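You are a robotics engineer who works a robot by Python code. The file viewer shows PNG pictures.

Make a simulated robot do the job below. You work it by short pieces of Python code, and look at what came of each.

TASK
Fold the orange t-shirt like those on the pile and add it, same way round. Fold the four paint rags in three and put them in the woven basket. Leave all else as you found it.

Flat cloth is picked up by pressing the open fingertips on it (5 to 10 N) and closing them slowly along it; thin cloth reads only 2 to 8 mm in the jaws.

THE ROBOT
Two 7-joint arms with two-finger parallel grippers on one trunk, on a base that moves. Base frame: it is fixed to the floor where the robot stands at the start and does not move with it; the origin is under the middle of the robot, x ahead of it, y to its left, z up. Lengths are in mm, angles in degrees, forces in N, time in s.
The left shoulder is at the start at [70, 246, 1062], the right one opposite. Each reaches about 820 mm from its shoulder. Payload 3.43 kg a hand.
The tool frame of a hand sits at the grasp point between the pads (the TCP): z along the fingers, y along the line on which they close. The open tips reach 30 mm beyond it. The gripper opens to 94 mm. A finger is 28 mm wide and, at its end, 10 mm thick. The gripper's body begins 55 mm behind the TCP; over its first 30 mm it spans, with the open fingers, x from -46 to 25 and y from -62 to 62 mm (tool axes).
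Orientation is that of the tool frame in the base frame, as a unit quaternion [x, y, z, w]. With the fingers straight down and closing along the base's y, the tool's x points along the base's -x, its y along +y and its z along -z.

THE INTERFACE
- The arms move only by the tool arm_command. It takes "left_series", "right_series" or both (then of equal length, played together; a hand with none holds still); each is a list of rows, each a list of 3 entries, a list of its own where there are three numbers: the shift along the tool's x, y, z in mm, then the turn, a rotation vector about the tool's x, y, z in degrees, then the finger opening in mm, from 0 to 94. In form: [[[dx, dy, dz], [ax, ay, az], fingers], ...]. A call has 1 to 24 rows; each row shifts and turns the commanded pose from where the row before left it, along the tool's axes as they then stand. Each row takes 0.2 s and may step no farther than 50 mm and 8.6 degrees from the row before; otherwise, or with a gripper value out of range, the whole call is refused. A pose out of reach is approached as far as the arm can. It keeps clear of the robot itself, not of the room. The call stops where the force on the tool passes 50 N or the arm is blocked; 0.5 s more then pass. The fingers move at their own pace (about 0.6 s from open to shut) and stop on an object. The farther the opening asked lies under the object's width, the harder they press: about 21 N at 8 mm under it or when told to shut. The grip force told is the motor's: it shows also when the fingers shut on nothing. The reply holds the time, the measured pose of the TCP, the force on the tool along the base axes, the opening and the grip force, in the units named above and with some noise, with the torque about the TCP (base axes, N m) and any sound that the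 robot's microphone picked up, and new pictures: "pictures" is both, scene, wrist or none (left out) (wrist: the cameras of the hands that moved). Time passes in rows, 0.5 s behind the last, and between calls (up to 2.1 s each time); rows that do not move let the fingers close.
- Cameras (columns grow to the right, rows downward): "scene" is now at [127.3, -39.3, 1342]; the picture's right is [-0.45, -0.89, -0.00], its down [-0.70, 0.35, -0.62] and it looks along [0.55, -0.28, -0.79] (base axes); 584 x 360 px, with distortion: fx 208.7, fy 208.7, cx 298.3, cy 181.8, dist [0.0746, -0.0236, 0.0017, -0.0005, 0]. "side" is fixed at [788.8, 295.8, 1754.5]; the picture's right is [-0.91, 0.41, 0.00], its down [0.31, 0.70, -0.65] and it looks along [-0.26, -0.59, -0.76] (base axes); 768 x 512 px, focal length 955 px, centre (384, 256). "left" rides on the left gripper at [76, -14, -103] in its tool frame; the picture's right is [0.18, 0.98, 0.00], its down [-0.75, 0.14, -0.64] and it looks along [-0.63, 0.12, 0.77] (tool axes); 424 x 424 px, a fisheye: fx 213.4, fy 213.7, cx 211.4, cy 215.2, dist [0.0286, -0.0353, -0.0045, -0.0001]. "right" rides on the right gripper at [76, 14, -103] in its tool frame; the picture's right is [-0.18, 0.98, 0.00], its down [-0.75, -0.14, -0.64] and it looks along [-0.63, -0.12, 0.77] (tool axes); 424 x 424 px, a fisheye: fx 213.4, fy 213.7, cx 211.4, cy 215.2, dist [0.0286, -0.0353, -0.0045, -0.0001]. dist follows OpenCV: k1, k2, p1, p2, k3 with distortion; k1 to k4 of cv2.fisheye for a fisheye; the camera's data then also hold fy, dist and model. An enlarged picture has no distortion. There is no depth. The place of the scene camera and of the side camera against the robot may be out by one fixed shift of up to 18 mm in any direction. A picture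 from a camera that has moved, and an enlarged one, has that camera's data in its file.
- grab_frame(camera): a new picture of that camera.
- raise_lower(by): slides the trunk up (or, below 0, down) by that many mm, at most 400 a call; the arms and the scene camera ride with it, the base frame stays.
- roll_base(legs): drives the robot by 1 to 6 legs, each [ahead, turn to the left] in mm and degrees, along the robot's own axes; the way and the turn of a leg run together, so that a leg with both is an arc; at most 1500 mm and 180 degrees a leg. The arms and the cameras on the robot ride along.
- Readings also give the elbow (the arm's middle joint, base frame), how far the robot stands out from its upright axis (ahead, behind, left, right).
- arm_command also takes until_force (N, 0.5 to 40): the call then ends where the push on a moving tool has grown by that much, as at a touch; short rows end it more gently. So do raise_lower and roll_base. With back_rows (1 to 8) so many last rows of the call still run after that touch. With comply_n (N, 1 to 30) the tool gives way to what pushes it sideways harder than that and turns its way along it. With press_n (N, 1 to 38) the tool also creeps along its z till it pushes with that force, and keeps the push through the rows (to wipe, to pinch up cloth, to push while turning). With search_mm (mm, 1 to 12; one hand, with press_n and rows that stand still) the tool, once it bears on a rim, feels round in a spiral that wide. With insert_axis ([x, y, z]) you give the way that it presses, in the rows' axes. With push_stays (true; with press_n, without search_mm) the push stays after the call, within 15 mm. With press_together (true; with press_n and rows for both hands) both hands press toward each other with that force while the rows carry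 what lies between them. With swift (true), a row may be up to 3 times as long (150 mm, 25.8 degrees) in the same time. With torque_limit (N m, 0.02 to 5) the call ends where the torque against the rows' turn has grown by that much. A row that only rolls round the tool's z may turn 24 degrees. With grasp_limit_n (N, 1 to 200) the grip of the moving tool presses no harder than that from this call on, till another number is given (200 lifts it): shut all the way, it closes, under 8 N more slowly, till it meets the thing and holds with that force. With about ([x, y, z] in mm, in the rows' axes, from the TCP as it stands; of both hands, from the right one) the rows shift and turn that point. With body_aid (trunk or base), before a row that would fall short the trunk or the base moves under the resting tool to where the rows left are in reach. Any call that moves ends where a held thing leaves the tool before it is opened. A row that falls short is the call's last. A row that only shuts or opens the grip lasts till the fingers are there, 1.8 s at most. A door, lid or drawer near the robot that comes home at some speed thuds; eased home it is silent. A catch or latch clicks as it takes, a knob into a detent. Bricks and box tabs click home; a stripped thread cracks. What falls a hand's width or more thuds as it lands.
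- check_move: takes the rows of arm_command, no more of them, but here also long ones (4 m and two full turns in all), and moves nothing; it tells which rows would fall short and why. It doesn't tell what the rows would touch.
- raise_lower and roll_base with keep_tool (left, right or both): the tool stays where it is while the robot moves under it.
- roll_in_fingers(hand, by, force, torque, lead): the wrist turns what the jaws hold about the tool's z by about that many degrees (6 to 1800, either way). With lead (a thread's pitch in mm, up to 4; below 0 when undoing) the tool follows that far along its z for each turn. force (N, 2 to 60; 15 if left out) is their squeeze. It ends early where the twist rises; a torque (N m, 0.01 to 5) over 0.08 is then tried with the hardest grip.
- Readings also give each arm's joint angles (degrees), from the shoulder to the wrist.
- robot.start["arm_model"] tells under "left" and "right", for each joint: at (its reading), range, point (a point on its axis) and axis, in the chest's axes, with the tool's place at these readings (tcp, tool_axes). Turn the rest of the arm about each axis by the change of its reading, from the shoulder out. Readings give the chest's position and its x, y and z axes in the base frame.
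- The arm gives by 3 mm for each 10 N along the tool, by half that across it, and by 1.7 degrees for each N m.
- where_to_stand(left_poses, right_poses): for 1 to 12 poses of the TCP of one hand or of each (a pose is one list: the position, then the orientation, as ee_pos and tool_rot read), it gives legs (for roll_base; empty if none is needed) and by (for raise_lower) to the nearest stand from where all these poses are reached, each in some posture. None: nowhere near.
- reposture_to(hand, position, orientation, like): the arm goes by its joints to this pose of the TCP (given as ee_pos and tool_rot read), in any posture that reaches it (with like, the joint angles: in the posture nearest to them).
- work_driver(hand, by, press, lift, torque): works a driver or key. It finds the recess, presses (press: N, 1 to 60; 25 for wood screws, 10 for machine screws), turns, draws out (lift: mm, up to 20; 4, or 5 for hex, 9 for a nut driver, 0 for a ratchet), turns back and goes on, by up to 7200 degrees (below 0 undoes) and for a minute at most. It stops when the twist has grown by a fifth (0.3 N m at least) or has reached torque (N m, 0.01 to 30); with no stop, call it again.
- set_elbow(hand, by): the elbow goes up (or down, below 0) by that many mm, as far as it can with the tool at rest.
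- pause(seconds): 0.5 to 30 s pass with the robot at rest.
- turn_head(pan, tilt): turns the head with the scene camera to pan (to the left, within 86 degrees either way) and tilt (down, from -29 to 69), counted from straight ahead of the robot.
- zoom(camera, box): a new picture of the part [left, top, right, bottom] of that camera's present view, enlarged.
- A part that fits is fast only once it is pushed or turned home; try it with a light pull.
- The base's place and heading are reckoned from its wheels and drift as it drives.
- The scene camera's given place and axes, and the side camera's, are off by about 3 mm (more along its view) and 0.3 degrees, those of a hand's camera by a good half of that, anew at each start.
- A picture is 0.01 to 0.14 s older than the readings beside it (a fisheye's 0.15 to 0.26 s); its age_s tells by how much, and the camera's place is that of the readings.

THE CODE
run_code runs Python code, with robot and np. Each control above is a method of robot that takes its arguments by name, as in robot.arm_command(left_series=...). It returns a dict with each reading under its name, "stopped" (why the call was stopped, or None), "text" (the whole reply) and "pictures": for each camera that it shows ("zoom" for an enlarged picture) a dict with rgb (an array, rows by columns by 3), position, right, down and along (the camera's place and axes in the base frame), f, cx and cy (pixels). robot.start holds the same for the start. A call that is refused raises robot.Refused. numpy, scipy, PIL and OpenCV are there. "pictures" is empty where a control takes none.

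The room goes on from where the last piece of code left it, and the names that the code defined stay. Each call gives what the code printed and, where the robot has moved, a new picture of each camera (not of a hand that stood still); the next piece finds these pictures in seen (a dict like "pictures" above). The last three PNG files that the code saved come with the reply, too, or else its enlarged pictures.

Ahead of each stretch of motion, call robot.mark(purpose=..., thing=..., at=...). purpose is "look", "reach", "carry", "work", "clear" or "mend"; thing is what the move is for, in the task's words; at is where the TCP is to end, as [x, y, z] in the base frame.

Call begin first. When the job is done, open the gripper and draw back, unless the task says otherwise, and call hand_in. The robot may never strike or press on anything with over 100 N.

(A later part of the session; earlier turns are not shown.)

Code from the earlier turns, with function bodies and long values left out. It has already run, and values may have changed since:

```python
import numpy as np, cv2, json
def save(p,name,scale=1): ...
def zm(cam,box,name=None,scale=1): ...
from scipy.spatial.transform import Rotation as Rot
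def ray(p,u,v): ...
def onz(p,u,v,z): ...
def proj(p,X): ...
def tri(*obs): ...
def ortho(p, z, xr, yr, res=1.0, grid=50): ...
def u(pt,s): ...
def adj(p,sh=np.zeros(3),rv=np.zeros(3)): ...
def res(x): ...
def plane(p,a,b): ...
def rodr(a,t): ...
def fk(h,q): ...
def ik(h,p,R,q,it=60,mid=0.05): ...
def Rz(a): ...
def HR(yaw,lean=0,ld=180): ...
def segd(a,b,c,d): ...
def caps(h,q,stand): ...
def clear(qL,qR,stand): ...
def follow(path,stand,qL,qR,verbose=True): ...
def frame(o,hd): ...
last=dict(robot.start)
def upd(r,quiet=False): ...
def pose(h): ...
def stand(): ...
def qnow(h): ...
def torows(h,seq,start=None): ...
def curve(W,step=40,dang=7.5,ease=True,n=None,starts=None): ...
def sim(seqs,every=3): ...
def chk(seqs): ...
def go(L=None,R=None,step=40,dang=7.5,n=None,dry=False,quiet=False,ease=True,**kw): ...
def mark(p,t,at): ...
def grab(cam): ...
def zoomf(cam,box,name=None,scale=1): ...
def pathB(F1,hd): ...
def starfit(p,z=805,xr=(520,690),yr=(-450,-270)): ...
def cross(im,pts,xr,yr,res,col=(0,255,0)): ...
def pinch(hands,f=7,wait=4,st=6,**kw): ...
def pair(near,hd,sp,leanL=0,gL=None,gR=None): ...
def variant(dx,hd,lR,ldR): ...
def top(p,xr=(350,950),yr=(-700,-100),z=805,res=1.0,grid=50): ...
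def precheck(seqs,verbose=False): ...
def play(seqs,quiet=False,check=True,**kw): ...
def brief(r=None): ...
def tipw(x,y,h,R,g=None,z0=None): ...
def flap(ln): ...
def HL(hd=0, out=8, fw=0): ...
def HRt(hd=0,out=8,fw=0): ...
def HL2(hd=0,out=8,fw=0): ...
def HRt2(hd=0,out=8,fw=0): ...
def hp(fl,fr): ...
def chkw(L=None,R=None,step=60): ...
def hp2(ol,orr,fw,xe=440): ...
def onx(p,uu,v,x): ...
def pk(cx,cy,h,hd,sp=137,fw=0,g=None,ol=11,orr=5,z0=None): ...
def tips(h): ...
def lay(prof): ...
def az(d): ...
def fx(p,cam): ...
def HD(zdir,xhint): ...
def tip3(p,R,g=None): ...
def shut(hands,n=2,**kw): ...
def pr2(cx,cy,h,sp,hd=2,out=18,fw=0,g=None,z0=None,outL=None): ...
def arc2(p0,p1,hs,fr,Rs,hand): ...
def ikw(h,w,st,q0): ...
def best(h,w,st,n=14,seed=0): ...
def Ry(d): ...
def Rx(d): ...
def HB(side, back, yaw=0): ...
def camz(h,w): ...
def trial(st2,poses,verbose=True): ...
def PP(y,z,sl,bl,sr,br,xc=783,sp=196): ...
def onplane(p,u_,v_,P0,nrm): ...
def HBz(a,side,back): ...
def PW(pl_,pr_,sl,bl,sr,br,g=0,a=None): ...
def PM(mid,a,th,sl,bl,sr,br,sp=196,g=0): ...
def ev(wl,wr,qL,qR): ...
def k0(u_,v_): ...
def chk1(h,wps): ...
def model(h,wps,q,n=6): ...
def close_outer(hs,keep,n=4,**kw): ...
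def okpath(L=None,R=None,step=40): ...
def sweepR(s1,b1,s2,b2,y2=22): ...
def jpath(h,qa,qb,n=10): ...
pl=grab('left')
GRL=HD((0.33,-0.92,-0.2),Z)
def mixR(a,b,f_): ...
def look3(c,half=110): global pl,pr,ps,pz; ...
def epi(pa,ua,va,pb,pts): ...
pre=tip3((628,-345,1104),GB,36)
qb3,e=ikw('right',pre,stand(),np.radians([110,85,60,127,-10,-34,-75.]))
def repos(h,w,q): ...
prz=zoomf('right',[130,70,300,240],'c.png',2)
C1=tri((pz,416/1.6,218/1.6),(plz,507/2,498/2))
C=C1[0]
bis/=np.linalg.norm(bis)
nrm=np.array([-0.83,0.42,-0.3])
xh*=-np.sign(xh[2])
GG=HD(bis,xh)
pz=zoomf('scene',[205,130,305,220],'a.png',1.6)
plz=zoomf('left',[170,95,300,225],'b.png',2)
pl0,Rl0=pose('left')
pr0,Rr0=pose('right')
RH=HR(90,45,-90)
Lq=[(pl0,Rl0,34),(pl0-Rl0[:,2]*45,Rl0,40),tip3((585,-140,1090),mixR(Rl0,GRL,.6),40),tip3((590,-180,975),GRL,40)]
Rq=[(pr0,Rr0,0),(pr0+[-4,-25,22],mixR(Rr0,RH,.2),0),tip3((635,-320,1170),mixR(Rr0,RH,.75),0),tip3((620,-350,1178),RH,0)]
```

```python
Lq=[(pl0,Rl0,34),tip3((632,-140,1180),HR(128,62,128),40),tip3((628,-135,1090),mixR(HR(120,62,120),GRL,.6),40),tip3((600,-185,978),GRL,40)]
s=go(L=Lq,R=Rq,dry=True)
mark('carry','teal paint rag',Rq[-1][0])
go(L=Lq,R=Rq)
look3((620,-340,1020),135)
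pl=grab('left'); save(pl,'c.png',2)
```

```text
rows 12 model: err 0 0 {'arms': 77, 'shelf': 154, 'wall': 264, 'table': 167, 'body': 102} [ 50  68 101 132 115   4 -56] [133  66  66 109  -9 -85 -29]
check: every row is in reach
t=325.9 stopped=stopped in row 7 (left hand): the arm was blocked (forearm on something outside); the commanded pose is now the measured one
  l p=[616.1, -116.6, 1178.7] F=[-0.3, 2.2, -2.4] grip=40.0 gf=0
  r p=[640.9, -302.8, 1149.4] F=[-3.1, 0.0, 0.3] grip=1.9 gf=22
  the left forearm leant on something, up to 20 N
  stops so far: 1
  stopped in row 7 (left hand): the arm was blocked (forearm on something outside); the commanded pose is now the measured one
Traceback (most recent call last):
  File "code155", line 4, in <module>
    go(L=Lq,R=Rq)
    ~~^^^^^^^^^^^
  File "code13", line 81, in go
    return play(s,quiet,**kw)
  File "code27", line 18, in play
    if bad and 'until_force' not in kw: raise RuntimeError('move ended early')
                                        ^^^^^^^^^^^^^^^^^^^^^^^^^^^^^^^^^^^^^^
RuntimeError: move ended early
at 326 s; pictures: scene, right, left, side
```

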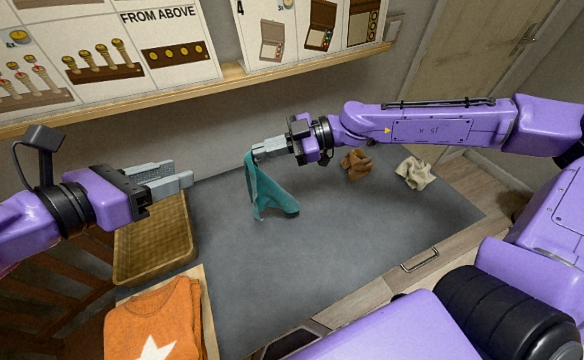

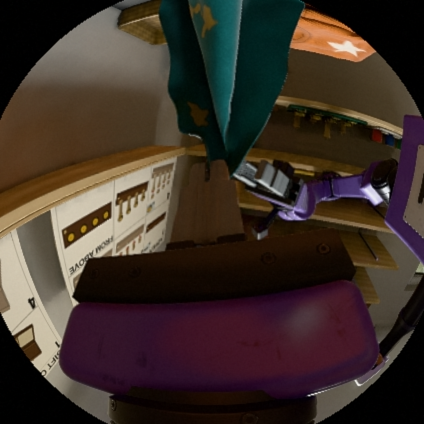

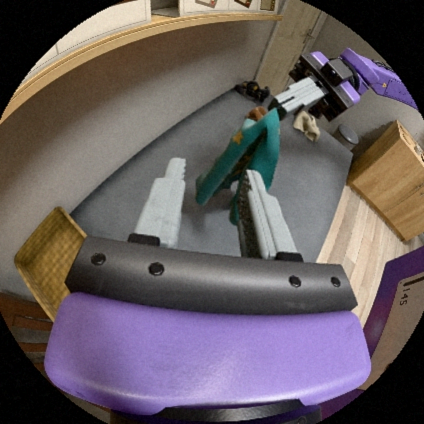

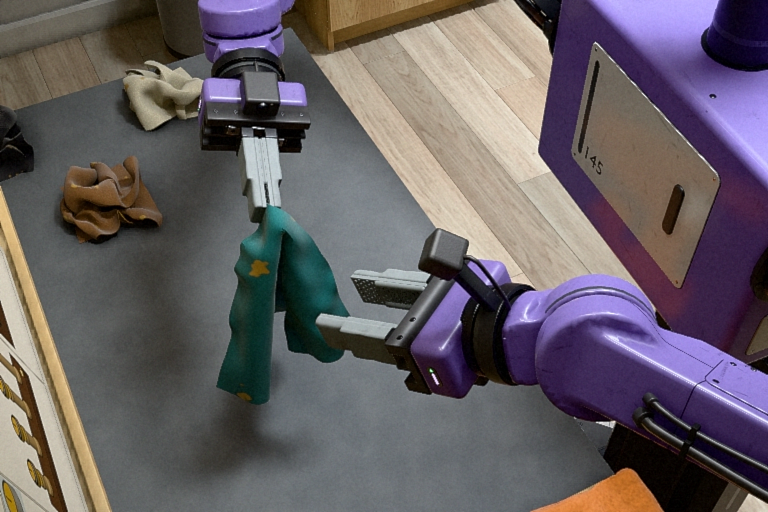

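```python
print(last['text'])
pr=grab('right'); prz=zoomf('right',[270,70,424,260],'a.png',2.2)
st=stand(); cs=caps('left',qnow('left'),st)
for c in cs[:3]: print(c[0].round(),c[1].round(),c[2])
```

```text
clock: 325.9
left_ee_pos: [616.1, -116.6, 1178.7]
left_tool_rot: [0.748, -0.394, 0.471, 0.252]
left_contact_force: [-0.3, 2.2, -2.4]
left_moment: [-0.35, -0.24, -0.04]
left_grip_width: 40.0
left_gripper_force: 0.1
left_joint angles: [150.7, 68.4, 46.0, 139.8, 87.4, 25.1, 15.7]
left_elbow: [348.0, 316.0, 1277.0]
right_ee_pos: [640.9, -302.8, 1149.4]
right_tool_rot: [-0.542, 0.551, 0.317, 0.55]
right_contact_force: [-3.1, 0.0, 0.3]
right_moment: [-0.04, -0.12, -0.42]
right_grip_width: 1.9
right_gripper_force: 21.9
right_joint angles: [138.6, 66.0, 38.5, 123.9, 23.1, -32.2, -105.6]
right_elbow: [344.0, -696.0, 1263.0]
left joints allow a turn about the tool's z of: [180.0, -150.0]
right joints allow a turn about the tool's z of: [310.0, -120.0]
the left forearm leant on something, up to 20 N
trunk travel left (down, up): [-758.0, 82.0]
robot x, y, heading: [185.9, -187.0, -1.7]
stands out: [500.0, 270.0, 580.0, 580.0]
chest position: [183.6, -188.9, 1177.3]
chest axes: [[0.9995, -0.0305, -0.0004], [0.0305, 0.9995, 0.0015], [0.0004, -0.0015, 1.0]]
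head pan, tilt: [-22.0, 52.0]
stops so far: 1
stopped in row 7 (left hand): the arm was blocked (forearm on something outside); the commanded pose is now the measured one
[ 261.   55. 1177.] [ 349.  314. 1277.] 60
[ 349.  314. 1277.] [ 520.   26. 1260.] 52
[ 520.   26. 1260.] [ 560.  -34. 1225.] 50
at 328 s; pictures: a.png
```

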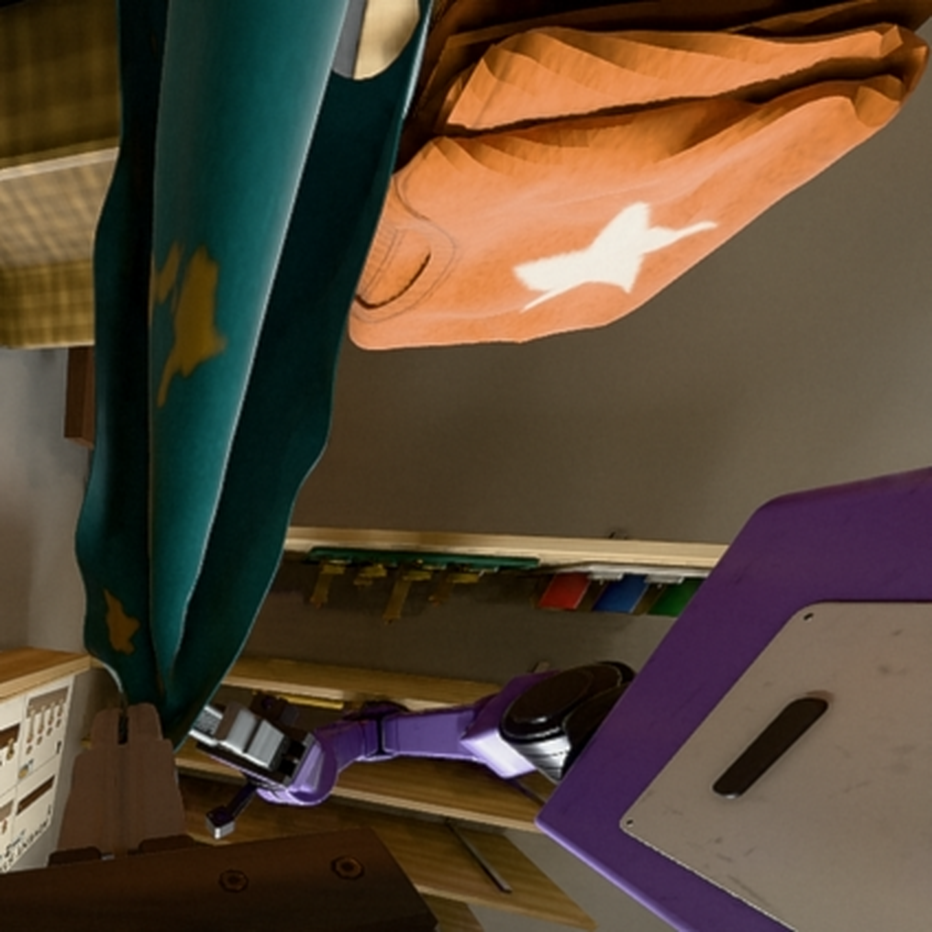

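```python
def elbow_worst(w,st=None):
    st=st or stand(); B=Rz(st[2]); S=B@np.array([70,246,0.])+[st[0],st[1],st[3]]
    Wc=w[0]-w[1][:,2]*185; d=np.linalg.norm(Wc-S); a=(Wc-S)/d; l1,l2=291.,336.
    t=(l1*l1-l2*l2+d*d)/(2*d); r=np.sqrt(max(l1*l1-t*t,0))
    return round(S[1]+a[1]*t+r*np.sqrt(1-a[1]**2)),round(d)
print(elbow_worst(pose('left')))
mark('mend','left elbow off the shelf',pose('left')[0])
r=robot.set_elbow(hand='left',by=90); upd(r); print(r['left_elbow'],r['left_joint angles'],r['stands out'])
print([l for l in r['text'].split('\n') if 'lean' in l or 'sound' in l or 'stop' in l])
prz=zoomf('right',[290,95,410,235],'a.png',2.2)
```

```text
(320, 276)
t=329.2 stopped=None
  l p=[615.8, -115.2, 1178.9] F=[-0.4, 2.3, -2.8] grip=40.0 gf=0
  r p=[640.8, -300.5, 1148.8] F=[-2.5, 0.0, 0.4] grip=1.9 gf=21
  left hand out of reach, approached as far as the arm can: row 1
  the left forearm leant on something, up to 5 N
  stops so far: 1
[329.0, 294.0, 1331.0] [167.4, 58.5, 28.6, 139.8, 103.0, 12.5, 12.3] [500.0, 270.0, 560.0, 580.0]
['the left forearm leant on something, up to 5 N', 'stops so far: 1']
at 329 s; pictures: scene, side, a.png
```

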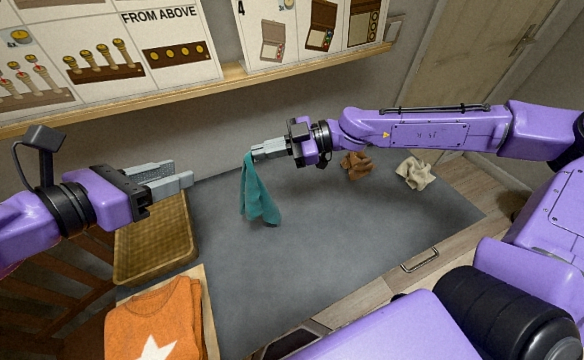

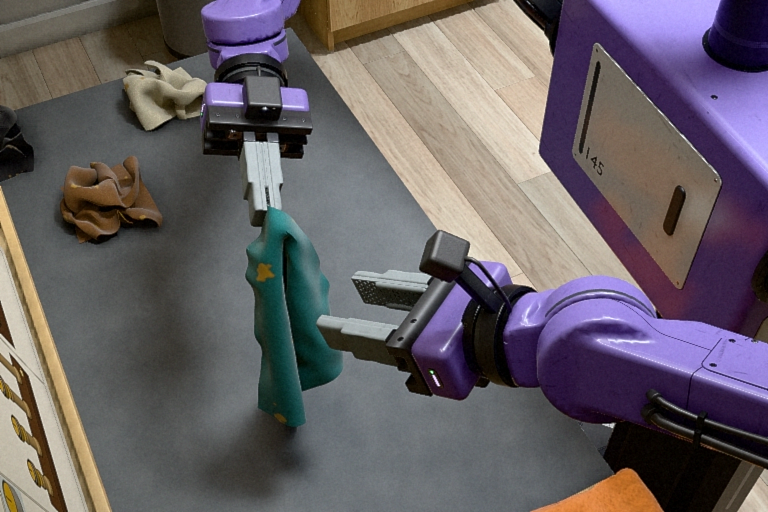

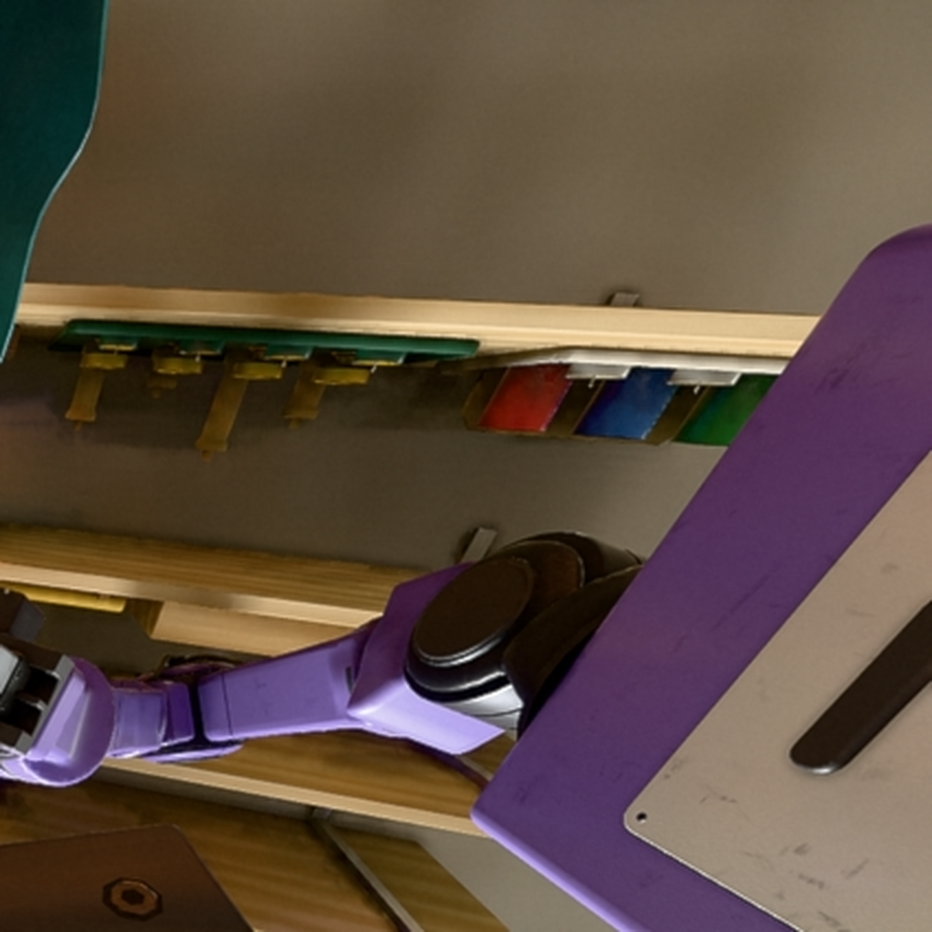

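```python
Y=np.array([0,1.,0])
for nm,q in dict(sh1=(400,330),sh2=(200,592),sh2b=(330,612),box_l=(155,620),box_b=(300,652),sh3=(300,800),sh3b=(470,828),yellow=(70,597)).items():
    print(nm,[onplane(prz,q[0]/2.2,q[1]/2.2,(0,y_,0),Y).round() for y_ in (385,430)])
print(prz['position'])
PRZ_shelf=prz
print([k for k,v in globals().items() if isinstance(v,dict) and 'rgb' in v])
```

```text
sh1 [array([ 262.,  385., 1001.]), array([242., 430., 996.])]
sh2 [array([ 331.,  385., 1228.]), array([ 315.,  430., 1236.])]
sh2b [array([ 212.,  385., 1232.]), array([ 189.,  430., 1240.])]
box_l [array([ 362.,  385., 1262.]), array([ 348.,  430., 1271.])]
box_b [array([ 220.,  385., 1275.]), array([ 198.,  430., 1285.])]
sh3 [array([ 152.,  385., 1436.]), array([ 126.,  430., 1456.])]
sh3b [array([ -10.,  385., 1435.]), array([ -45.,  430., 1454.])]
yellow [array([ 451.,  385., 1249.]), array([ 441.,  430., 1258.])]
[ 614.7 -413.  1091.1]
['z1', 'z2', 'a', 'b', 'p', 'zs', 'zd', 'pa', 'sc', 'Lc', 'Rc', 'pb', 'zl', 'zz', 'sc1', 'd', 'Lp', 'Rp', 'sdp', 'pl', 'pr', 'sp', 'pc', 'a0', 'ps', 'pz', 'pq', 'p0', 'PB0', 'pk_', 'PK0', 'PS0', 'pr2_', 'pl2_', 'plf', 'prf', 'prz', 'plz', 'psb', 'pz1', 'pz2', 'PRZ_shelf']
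at 329 s; pictures: none, as the robot has not moved
```

```python
def elbowcheck(seqs):
    if 'left' not in seqs: return
    st=stand(); B=Rz(st[2]); o=np.array([st[0],st[1],st[3]]); q=qnow('left'); ys=[]; ws=[]
    for w in seqs['left']:
        q,e=ik('left',B.T@(w[0]-o),B.T@w[1],q,it=25); ys.append(round((B@fk('left',q)[2][3]+o)[1])); ws.append(elbow_worst(w)[0])
    return ys,ws
_play0=play
def play(seqs,quiet=False,check=True,force=False,**kw):
    ec=elbowcheck(seqs)
    if ec and not force and max(ec[1])>288: raise RuntimeError('NOT RUN: left elbow may near the shelves %s'%(ec,))
    r=_play0(seqs,quiet,check,**kw)
    if 'leant' in r['text']: print('  !! LEANT')
    return r
RH=HR(90,45,-90); pl0,Rl0=pose('left'); pr0,Rr0=pose('right')
Lq=[tip3((655,-205,1160),Rl0,40),tip3((660,-262,1120),mixR(Rl0,GRL,.5),40)]
Rq=[tip3((640,-365,1165),mixR(Rr0,RH,.55),0),tip3((624,-430,1178),RH,0)]
s=go(L=Lq,R=Rq,dry=True,step=25); print(elbowcheck(s))
Lq2=[tip3((636,-280,1040),mixR(Rl0,GRL,.85),40),tip3((612,-280,980),GRL,40)]
s2=curve({'left':Lq+Lq2},25,7.5); print(elbowcheck(s2))
```

```text
rows 9 model: err 0 0 {'arms': 121, 'shelf': 153, 'wall': 263, 'table': 315, 'body': 172} [108  47  75 127  37  21  55] [135  73  64 103  -5 -98 -31]
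check: every row is in reach
([305, 300, 291, 281, 270, 262, 254, 248, 244], [318, 310, 299, 288, 276, 267, 257, 249, 245])
([297, 287, 274, 262, 253, 245, 242, 241, 241, 242, 243, 244, 244, 245], [316, 303, 287, 273, 260, 249, 244, 241, 239, 239, 240, 240, 241, 241])
at 331 s; pictures: scene, side
```

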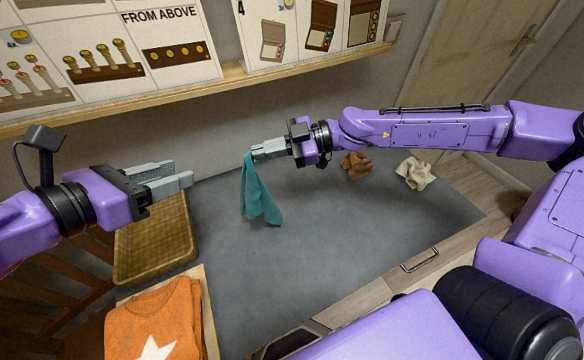

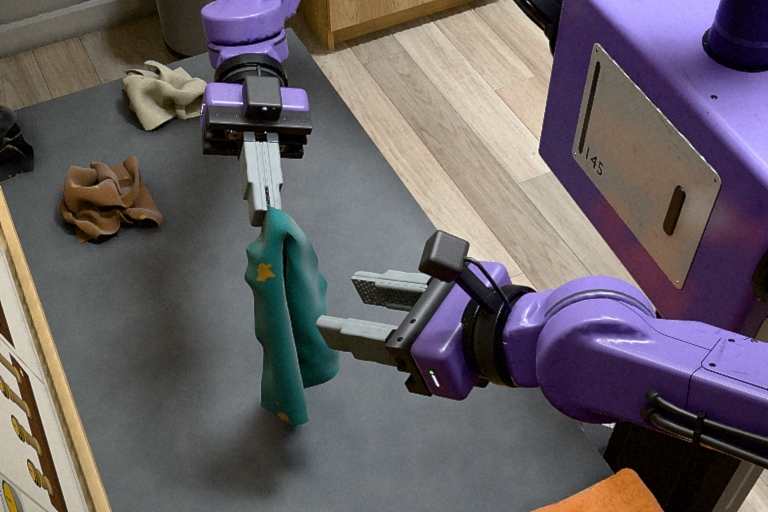

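```python
Lq=[tip3((660,-205,1162),Rl0,40),tip3((660,-262,1120),mixR(Rl0,GRL,.5),40)]+Lq2
Rq=[tip3((640,-365,1165),mixR(Rr0,RH,.45),0),tip3((626,-420,1176),mixR(Rr0,RH,.85),0),tip3((624,-430,1178),RH,0),tip3((624,-430,1178),RH,0)]
s=curve({'left':Lq,'right':Rq},38,7.5,False); print(elbowcheck(s))
mark('reach','teal paint rag',Lq[-1][0])
play(s,force=True); print(last['left_elbow'],last['stands out'])
look3((624,-420,1020),135)
pl=grab('left'); save(pl,'c.png',2)
```

```text
([266, 259, 252, 245, 241, 240, 241, 243, 245], [305, 287, 270, 253, 244, 240, 239, 240, 241])
t=333.8 stopped=None
  l p=[602.4, -252.4, 986.2] F=[0.2, 2.0, -3.0] grip=40.0 gf=0
  r p=[623.6, -451.0, 1199.9] F=[-2.3, -0.6, -0.4] grip=1.9 gf=21
  stops so far: 1
[514.0, 81.0, 1320.0] [510.0, 270.0, 340.0, 580.0]
at 335 s; pictures: scene, right, left, side, a.png, b.png, c.png
```

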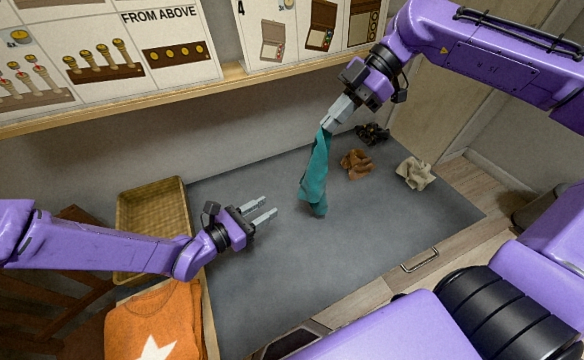

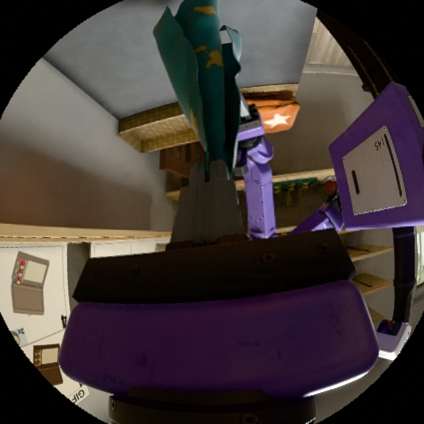

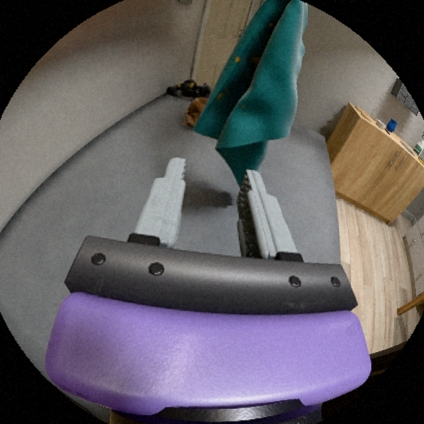

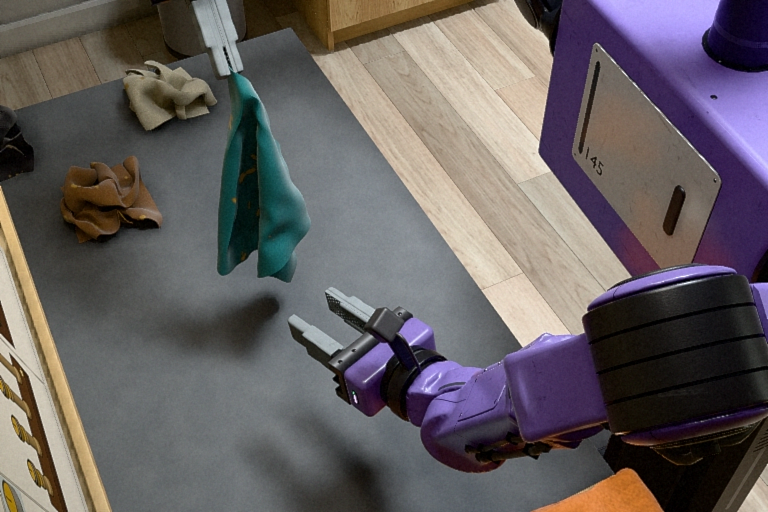

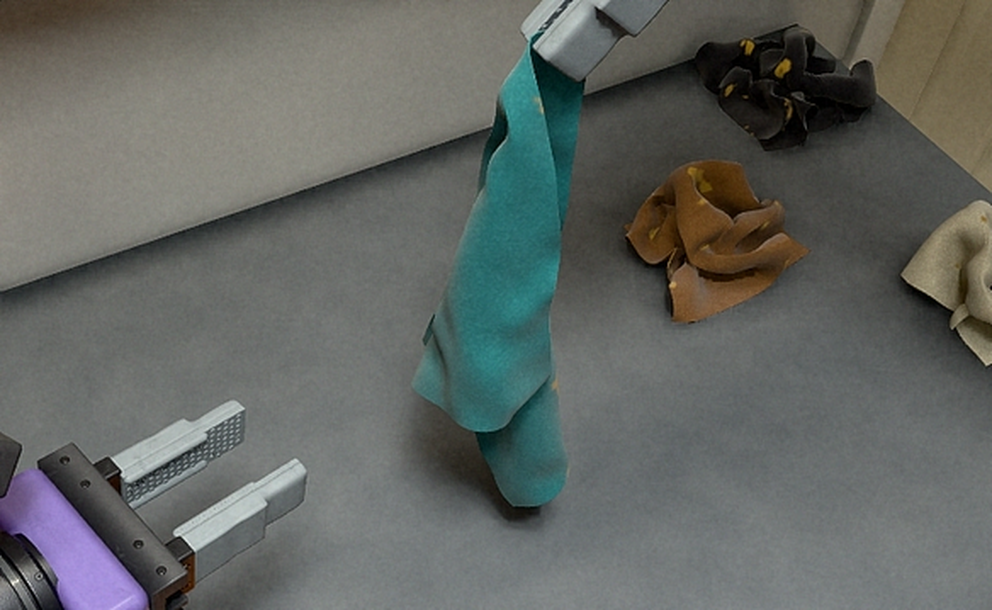

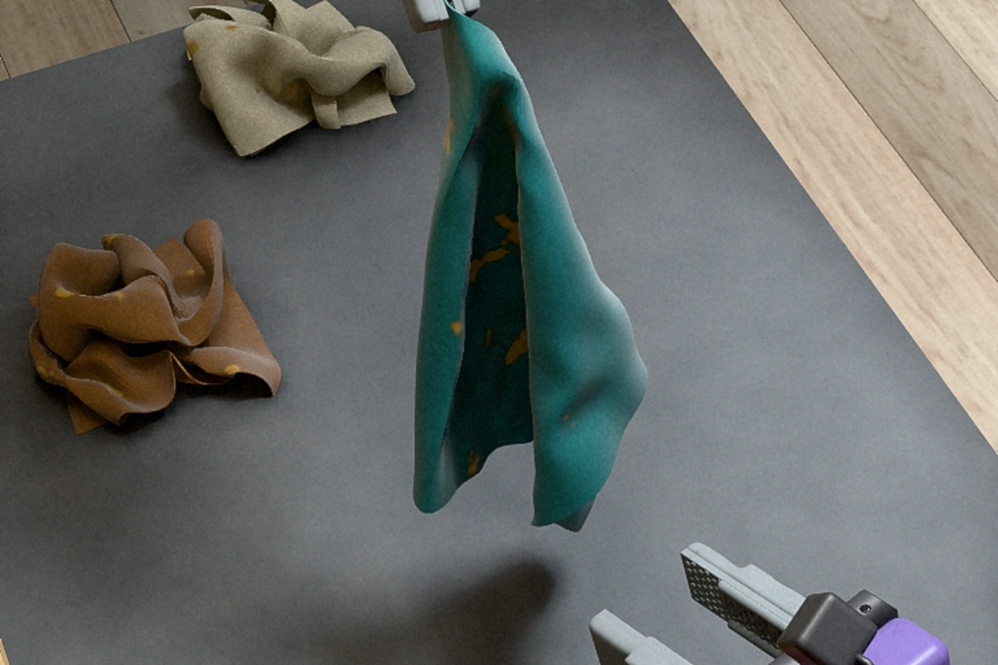

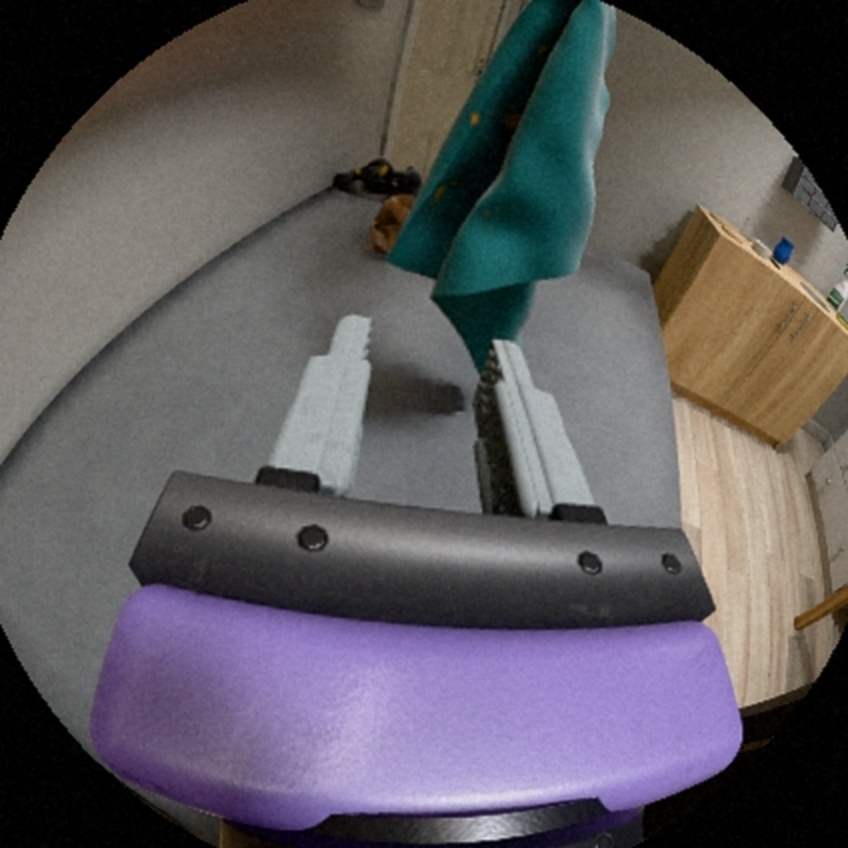

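```python
pz=zoomf('scene',[275,115,355,230],'a.png',2)
plz=zoomf('left',[160,30,330,200],'b.png',2)
prz=zoomf('right',[120,0,300,180],'c.png',2)
```

```text
at 336 s; pictures: a.png, b.png, c.png
```

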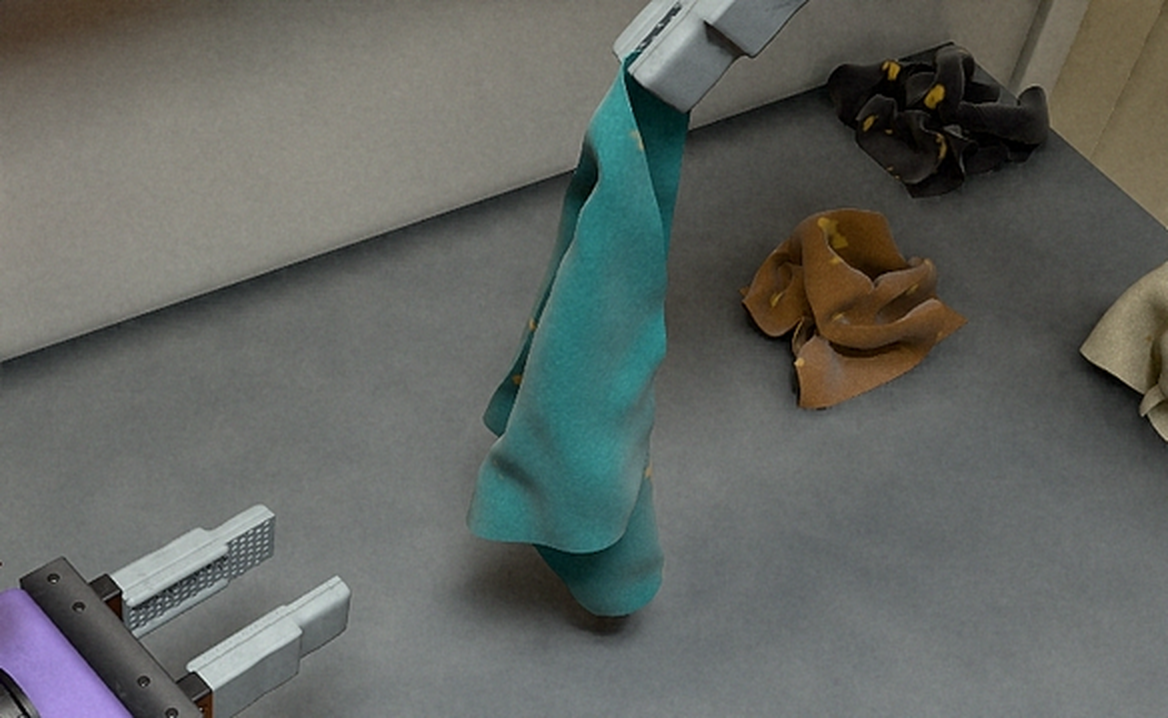

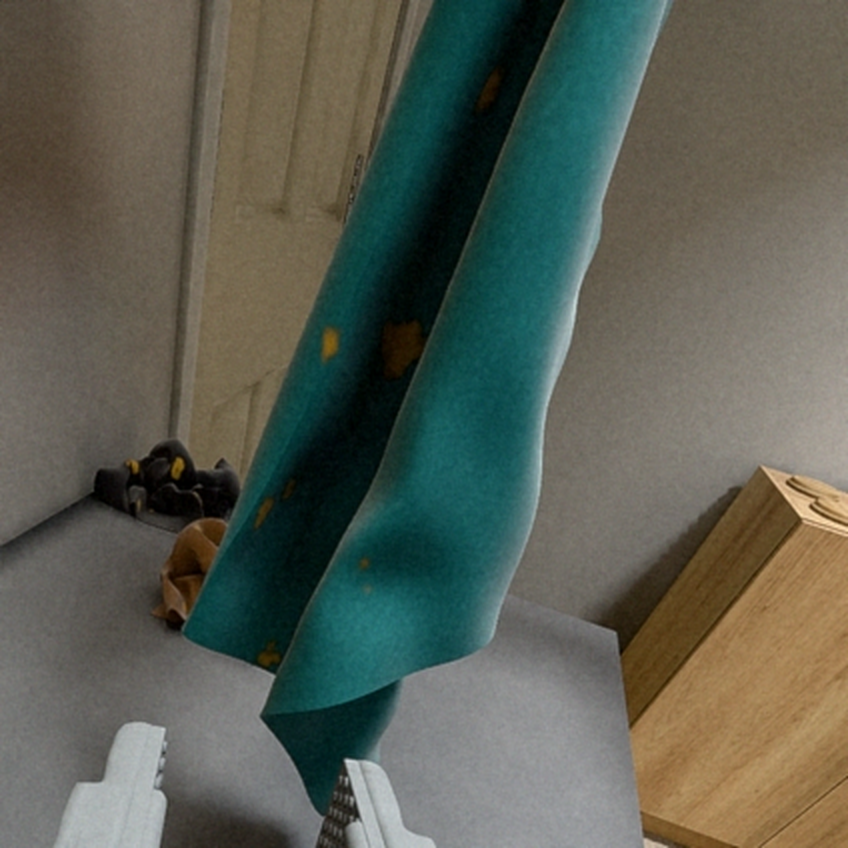

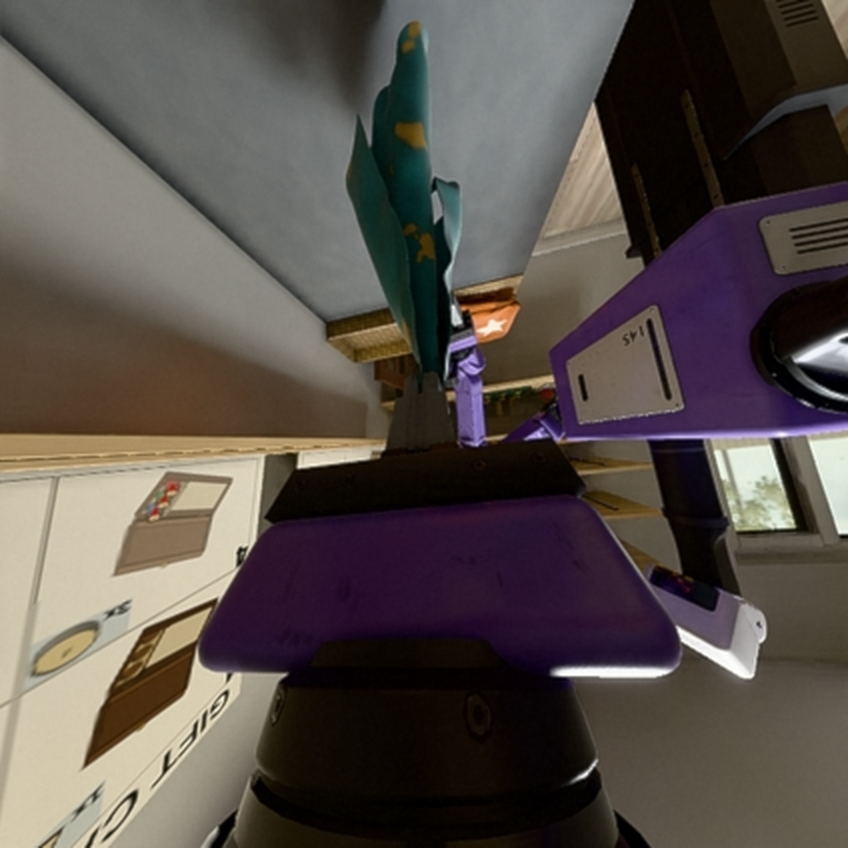

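```python
prz=zoomf('right',[190,20,270,100],'c.png',2)
def onsphere(p,u_,v_,c,rad):
    o,d=ray(p,u_,v_); b_=(o-c)@d; q=b_*b_-((o-c)@(o-c)-rad*rad); return o+d*(-b_+np.sqrt(q))
ps=zoomf('side',[200,140,340,300],'b.png',1.4)
print(tips('right').round(), prz['position'])
```

```text
[ 624. -430. 1179.] [ 609.4 -577.5 1218.8]
at 336 s; pictures: c.png, b.png
```

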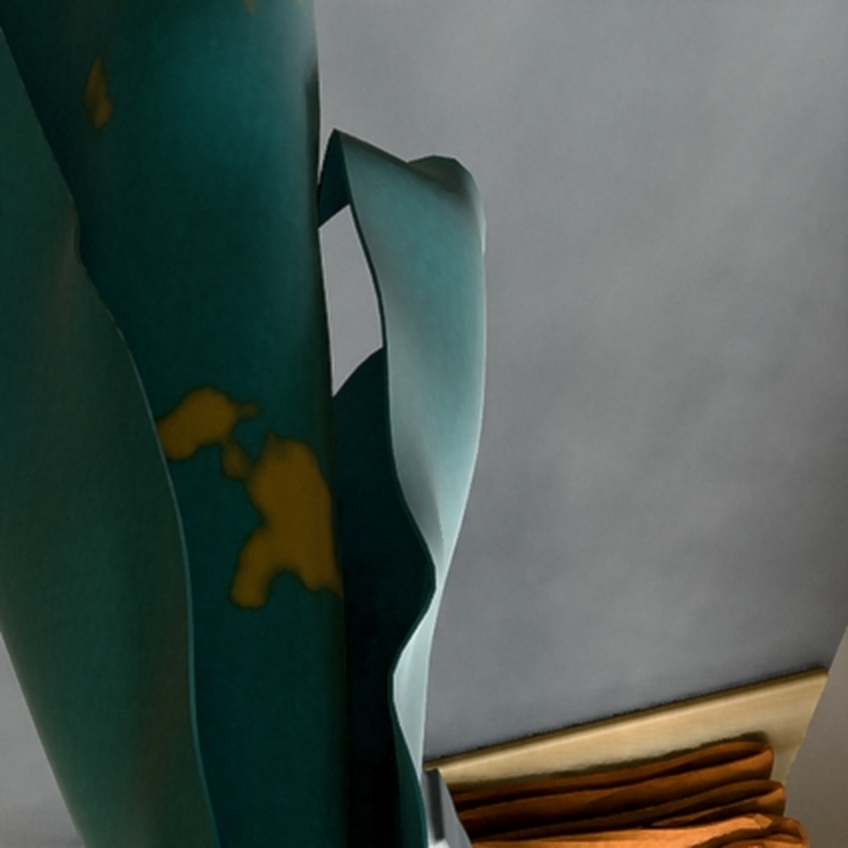

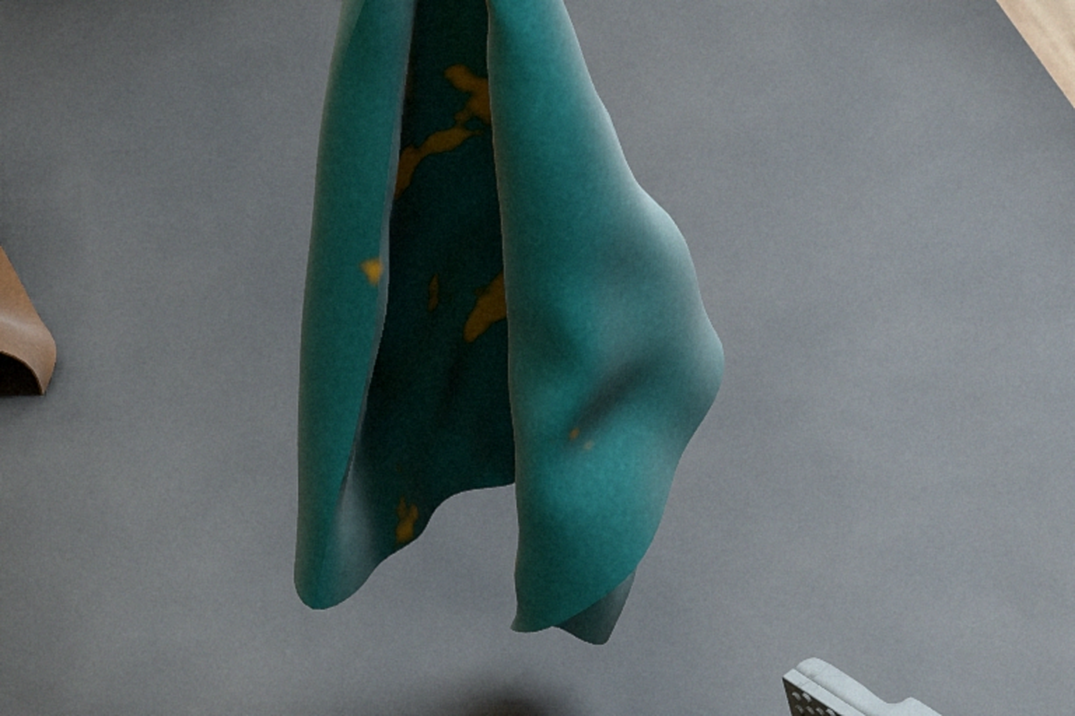

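```python
mark('work','teal paint rag',(630,-425,1200))
Rq=[tip3((632,-436,1180),HR(90,35,90),0)]
s=go(R=Rq,dry=True,dang=8.3)
go(R=Rq,dang=8.3)
robot.pause(seconds=1.0)
look3((630,-430,1020),135)
plz=zoomf('left',[140,30,330,220],'c.png',2)
```

```text
rows 12 model: err 0 0 {'arms': 213, 'shelf': 142, 'wall': 252, 'table': 169, 'body': 158} [125   9  27 125 142 -62   5] [ 151   25   48  101  -14 -132    5]
check: every row is in reach
t=338.8 stopped=None
  l p=[602.5, -252.0, 986.1] F=[0.1, 2.2, -3.2] grip=40.0 gf=0
  r p=[632.3, -418.6, 1204.4] F=[0.2, -0.7, -0.3] grip=1.9 gf=21
  stops so far: 1
at 341 s; pictures: scene, right, side, a.png, b.png, c.png
```

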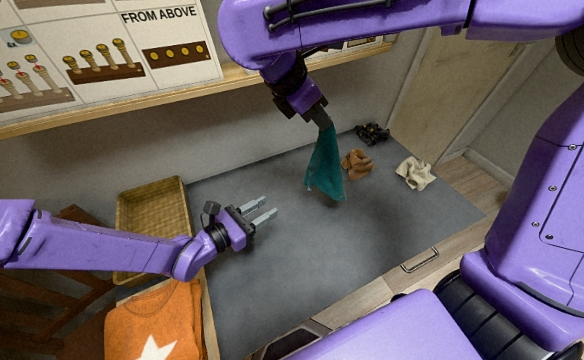

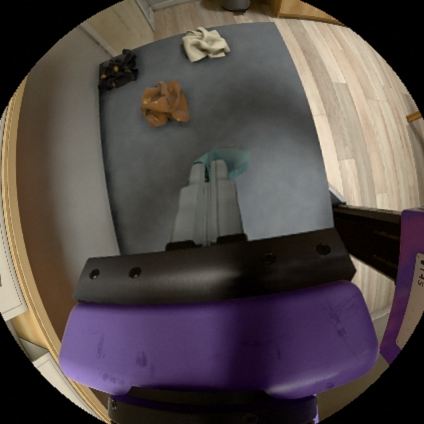

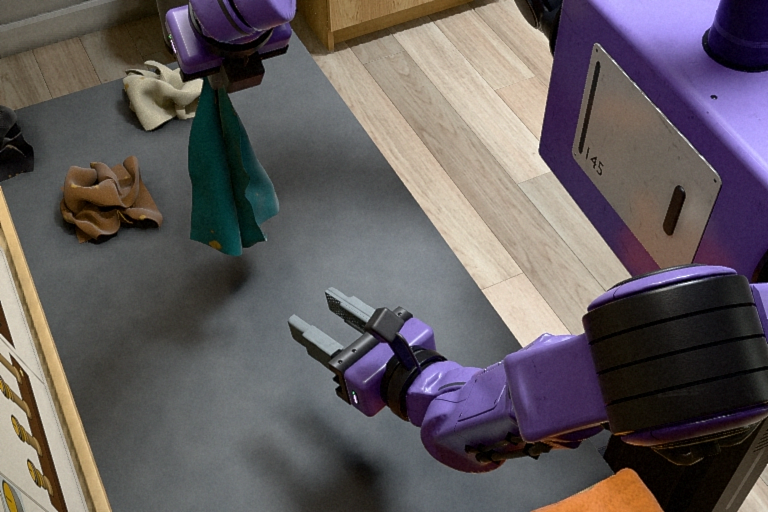

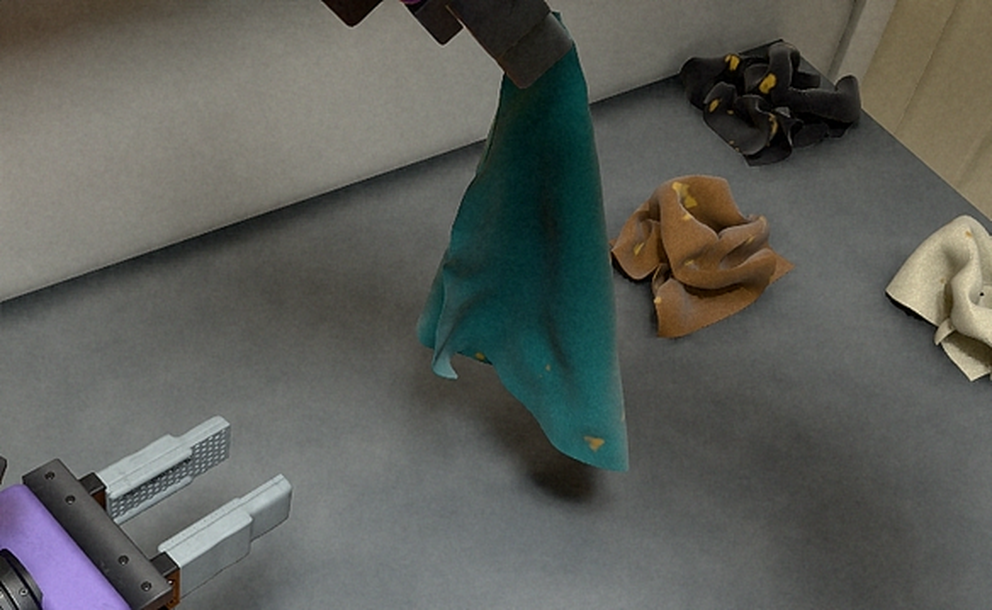

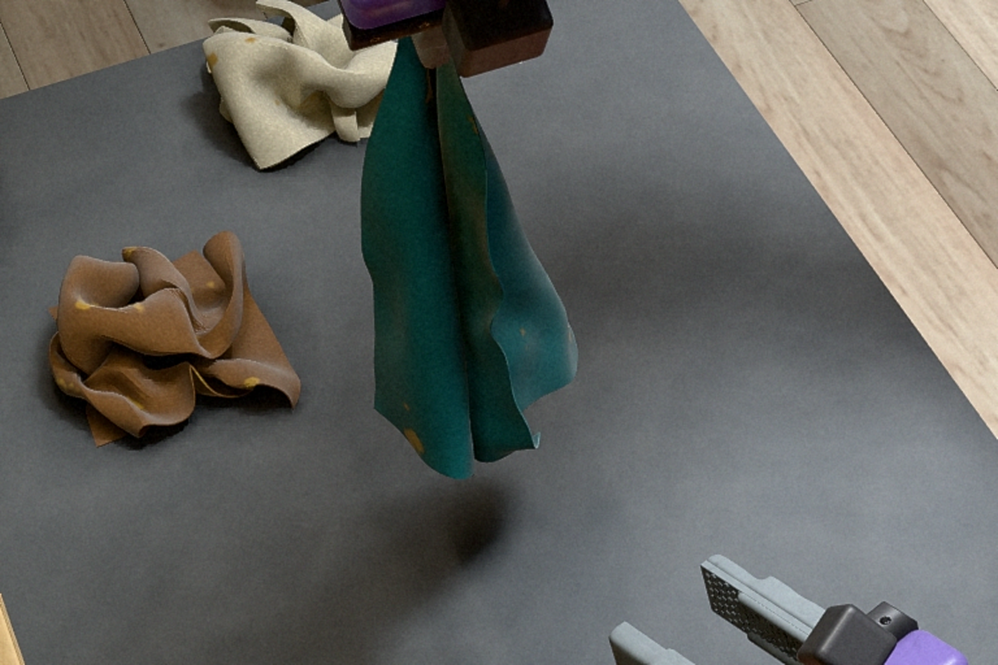

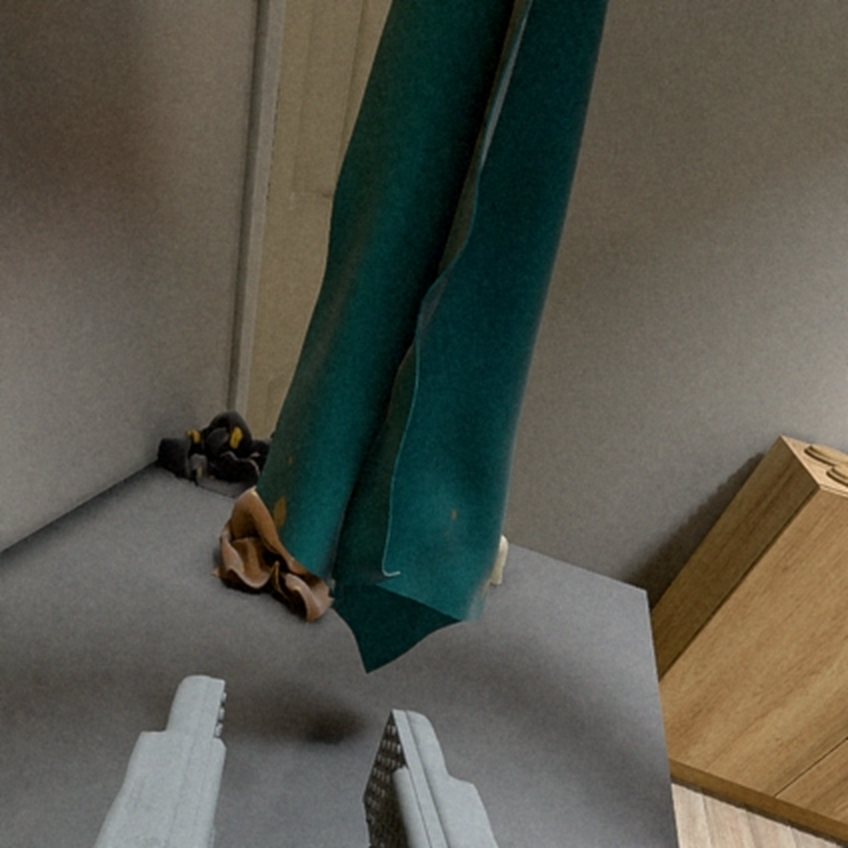

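```python
pz=zoomf('scene',[292,165,332,205],'a.png',1.5)
ps=zoomf('side',[235,195,295,255],'b.png',1.2)
plz=zoomf('left',[195,125,255,185],'c.png',1.7)
```

```text
at 343 s; pictures: a.png, b.png, c.png
```

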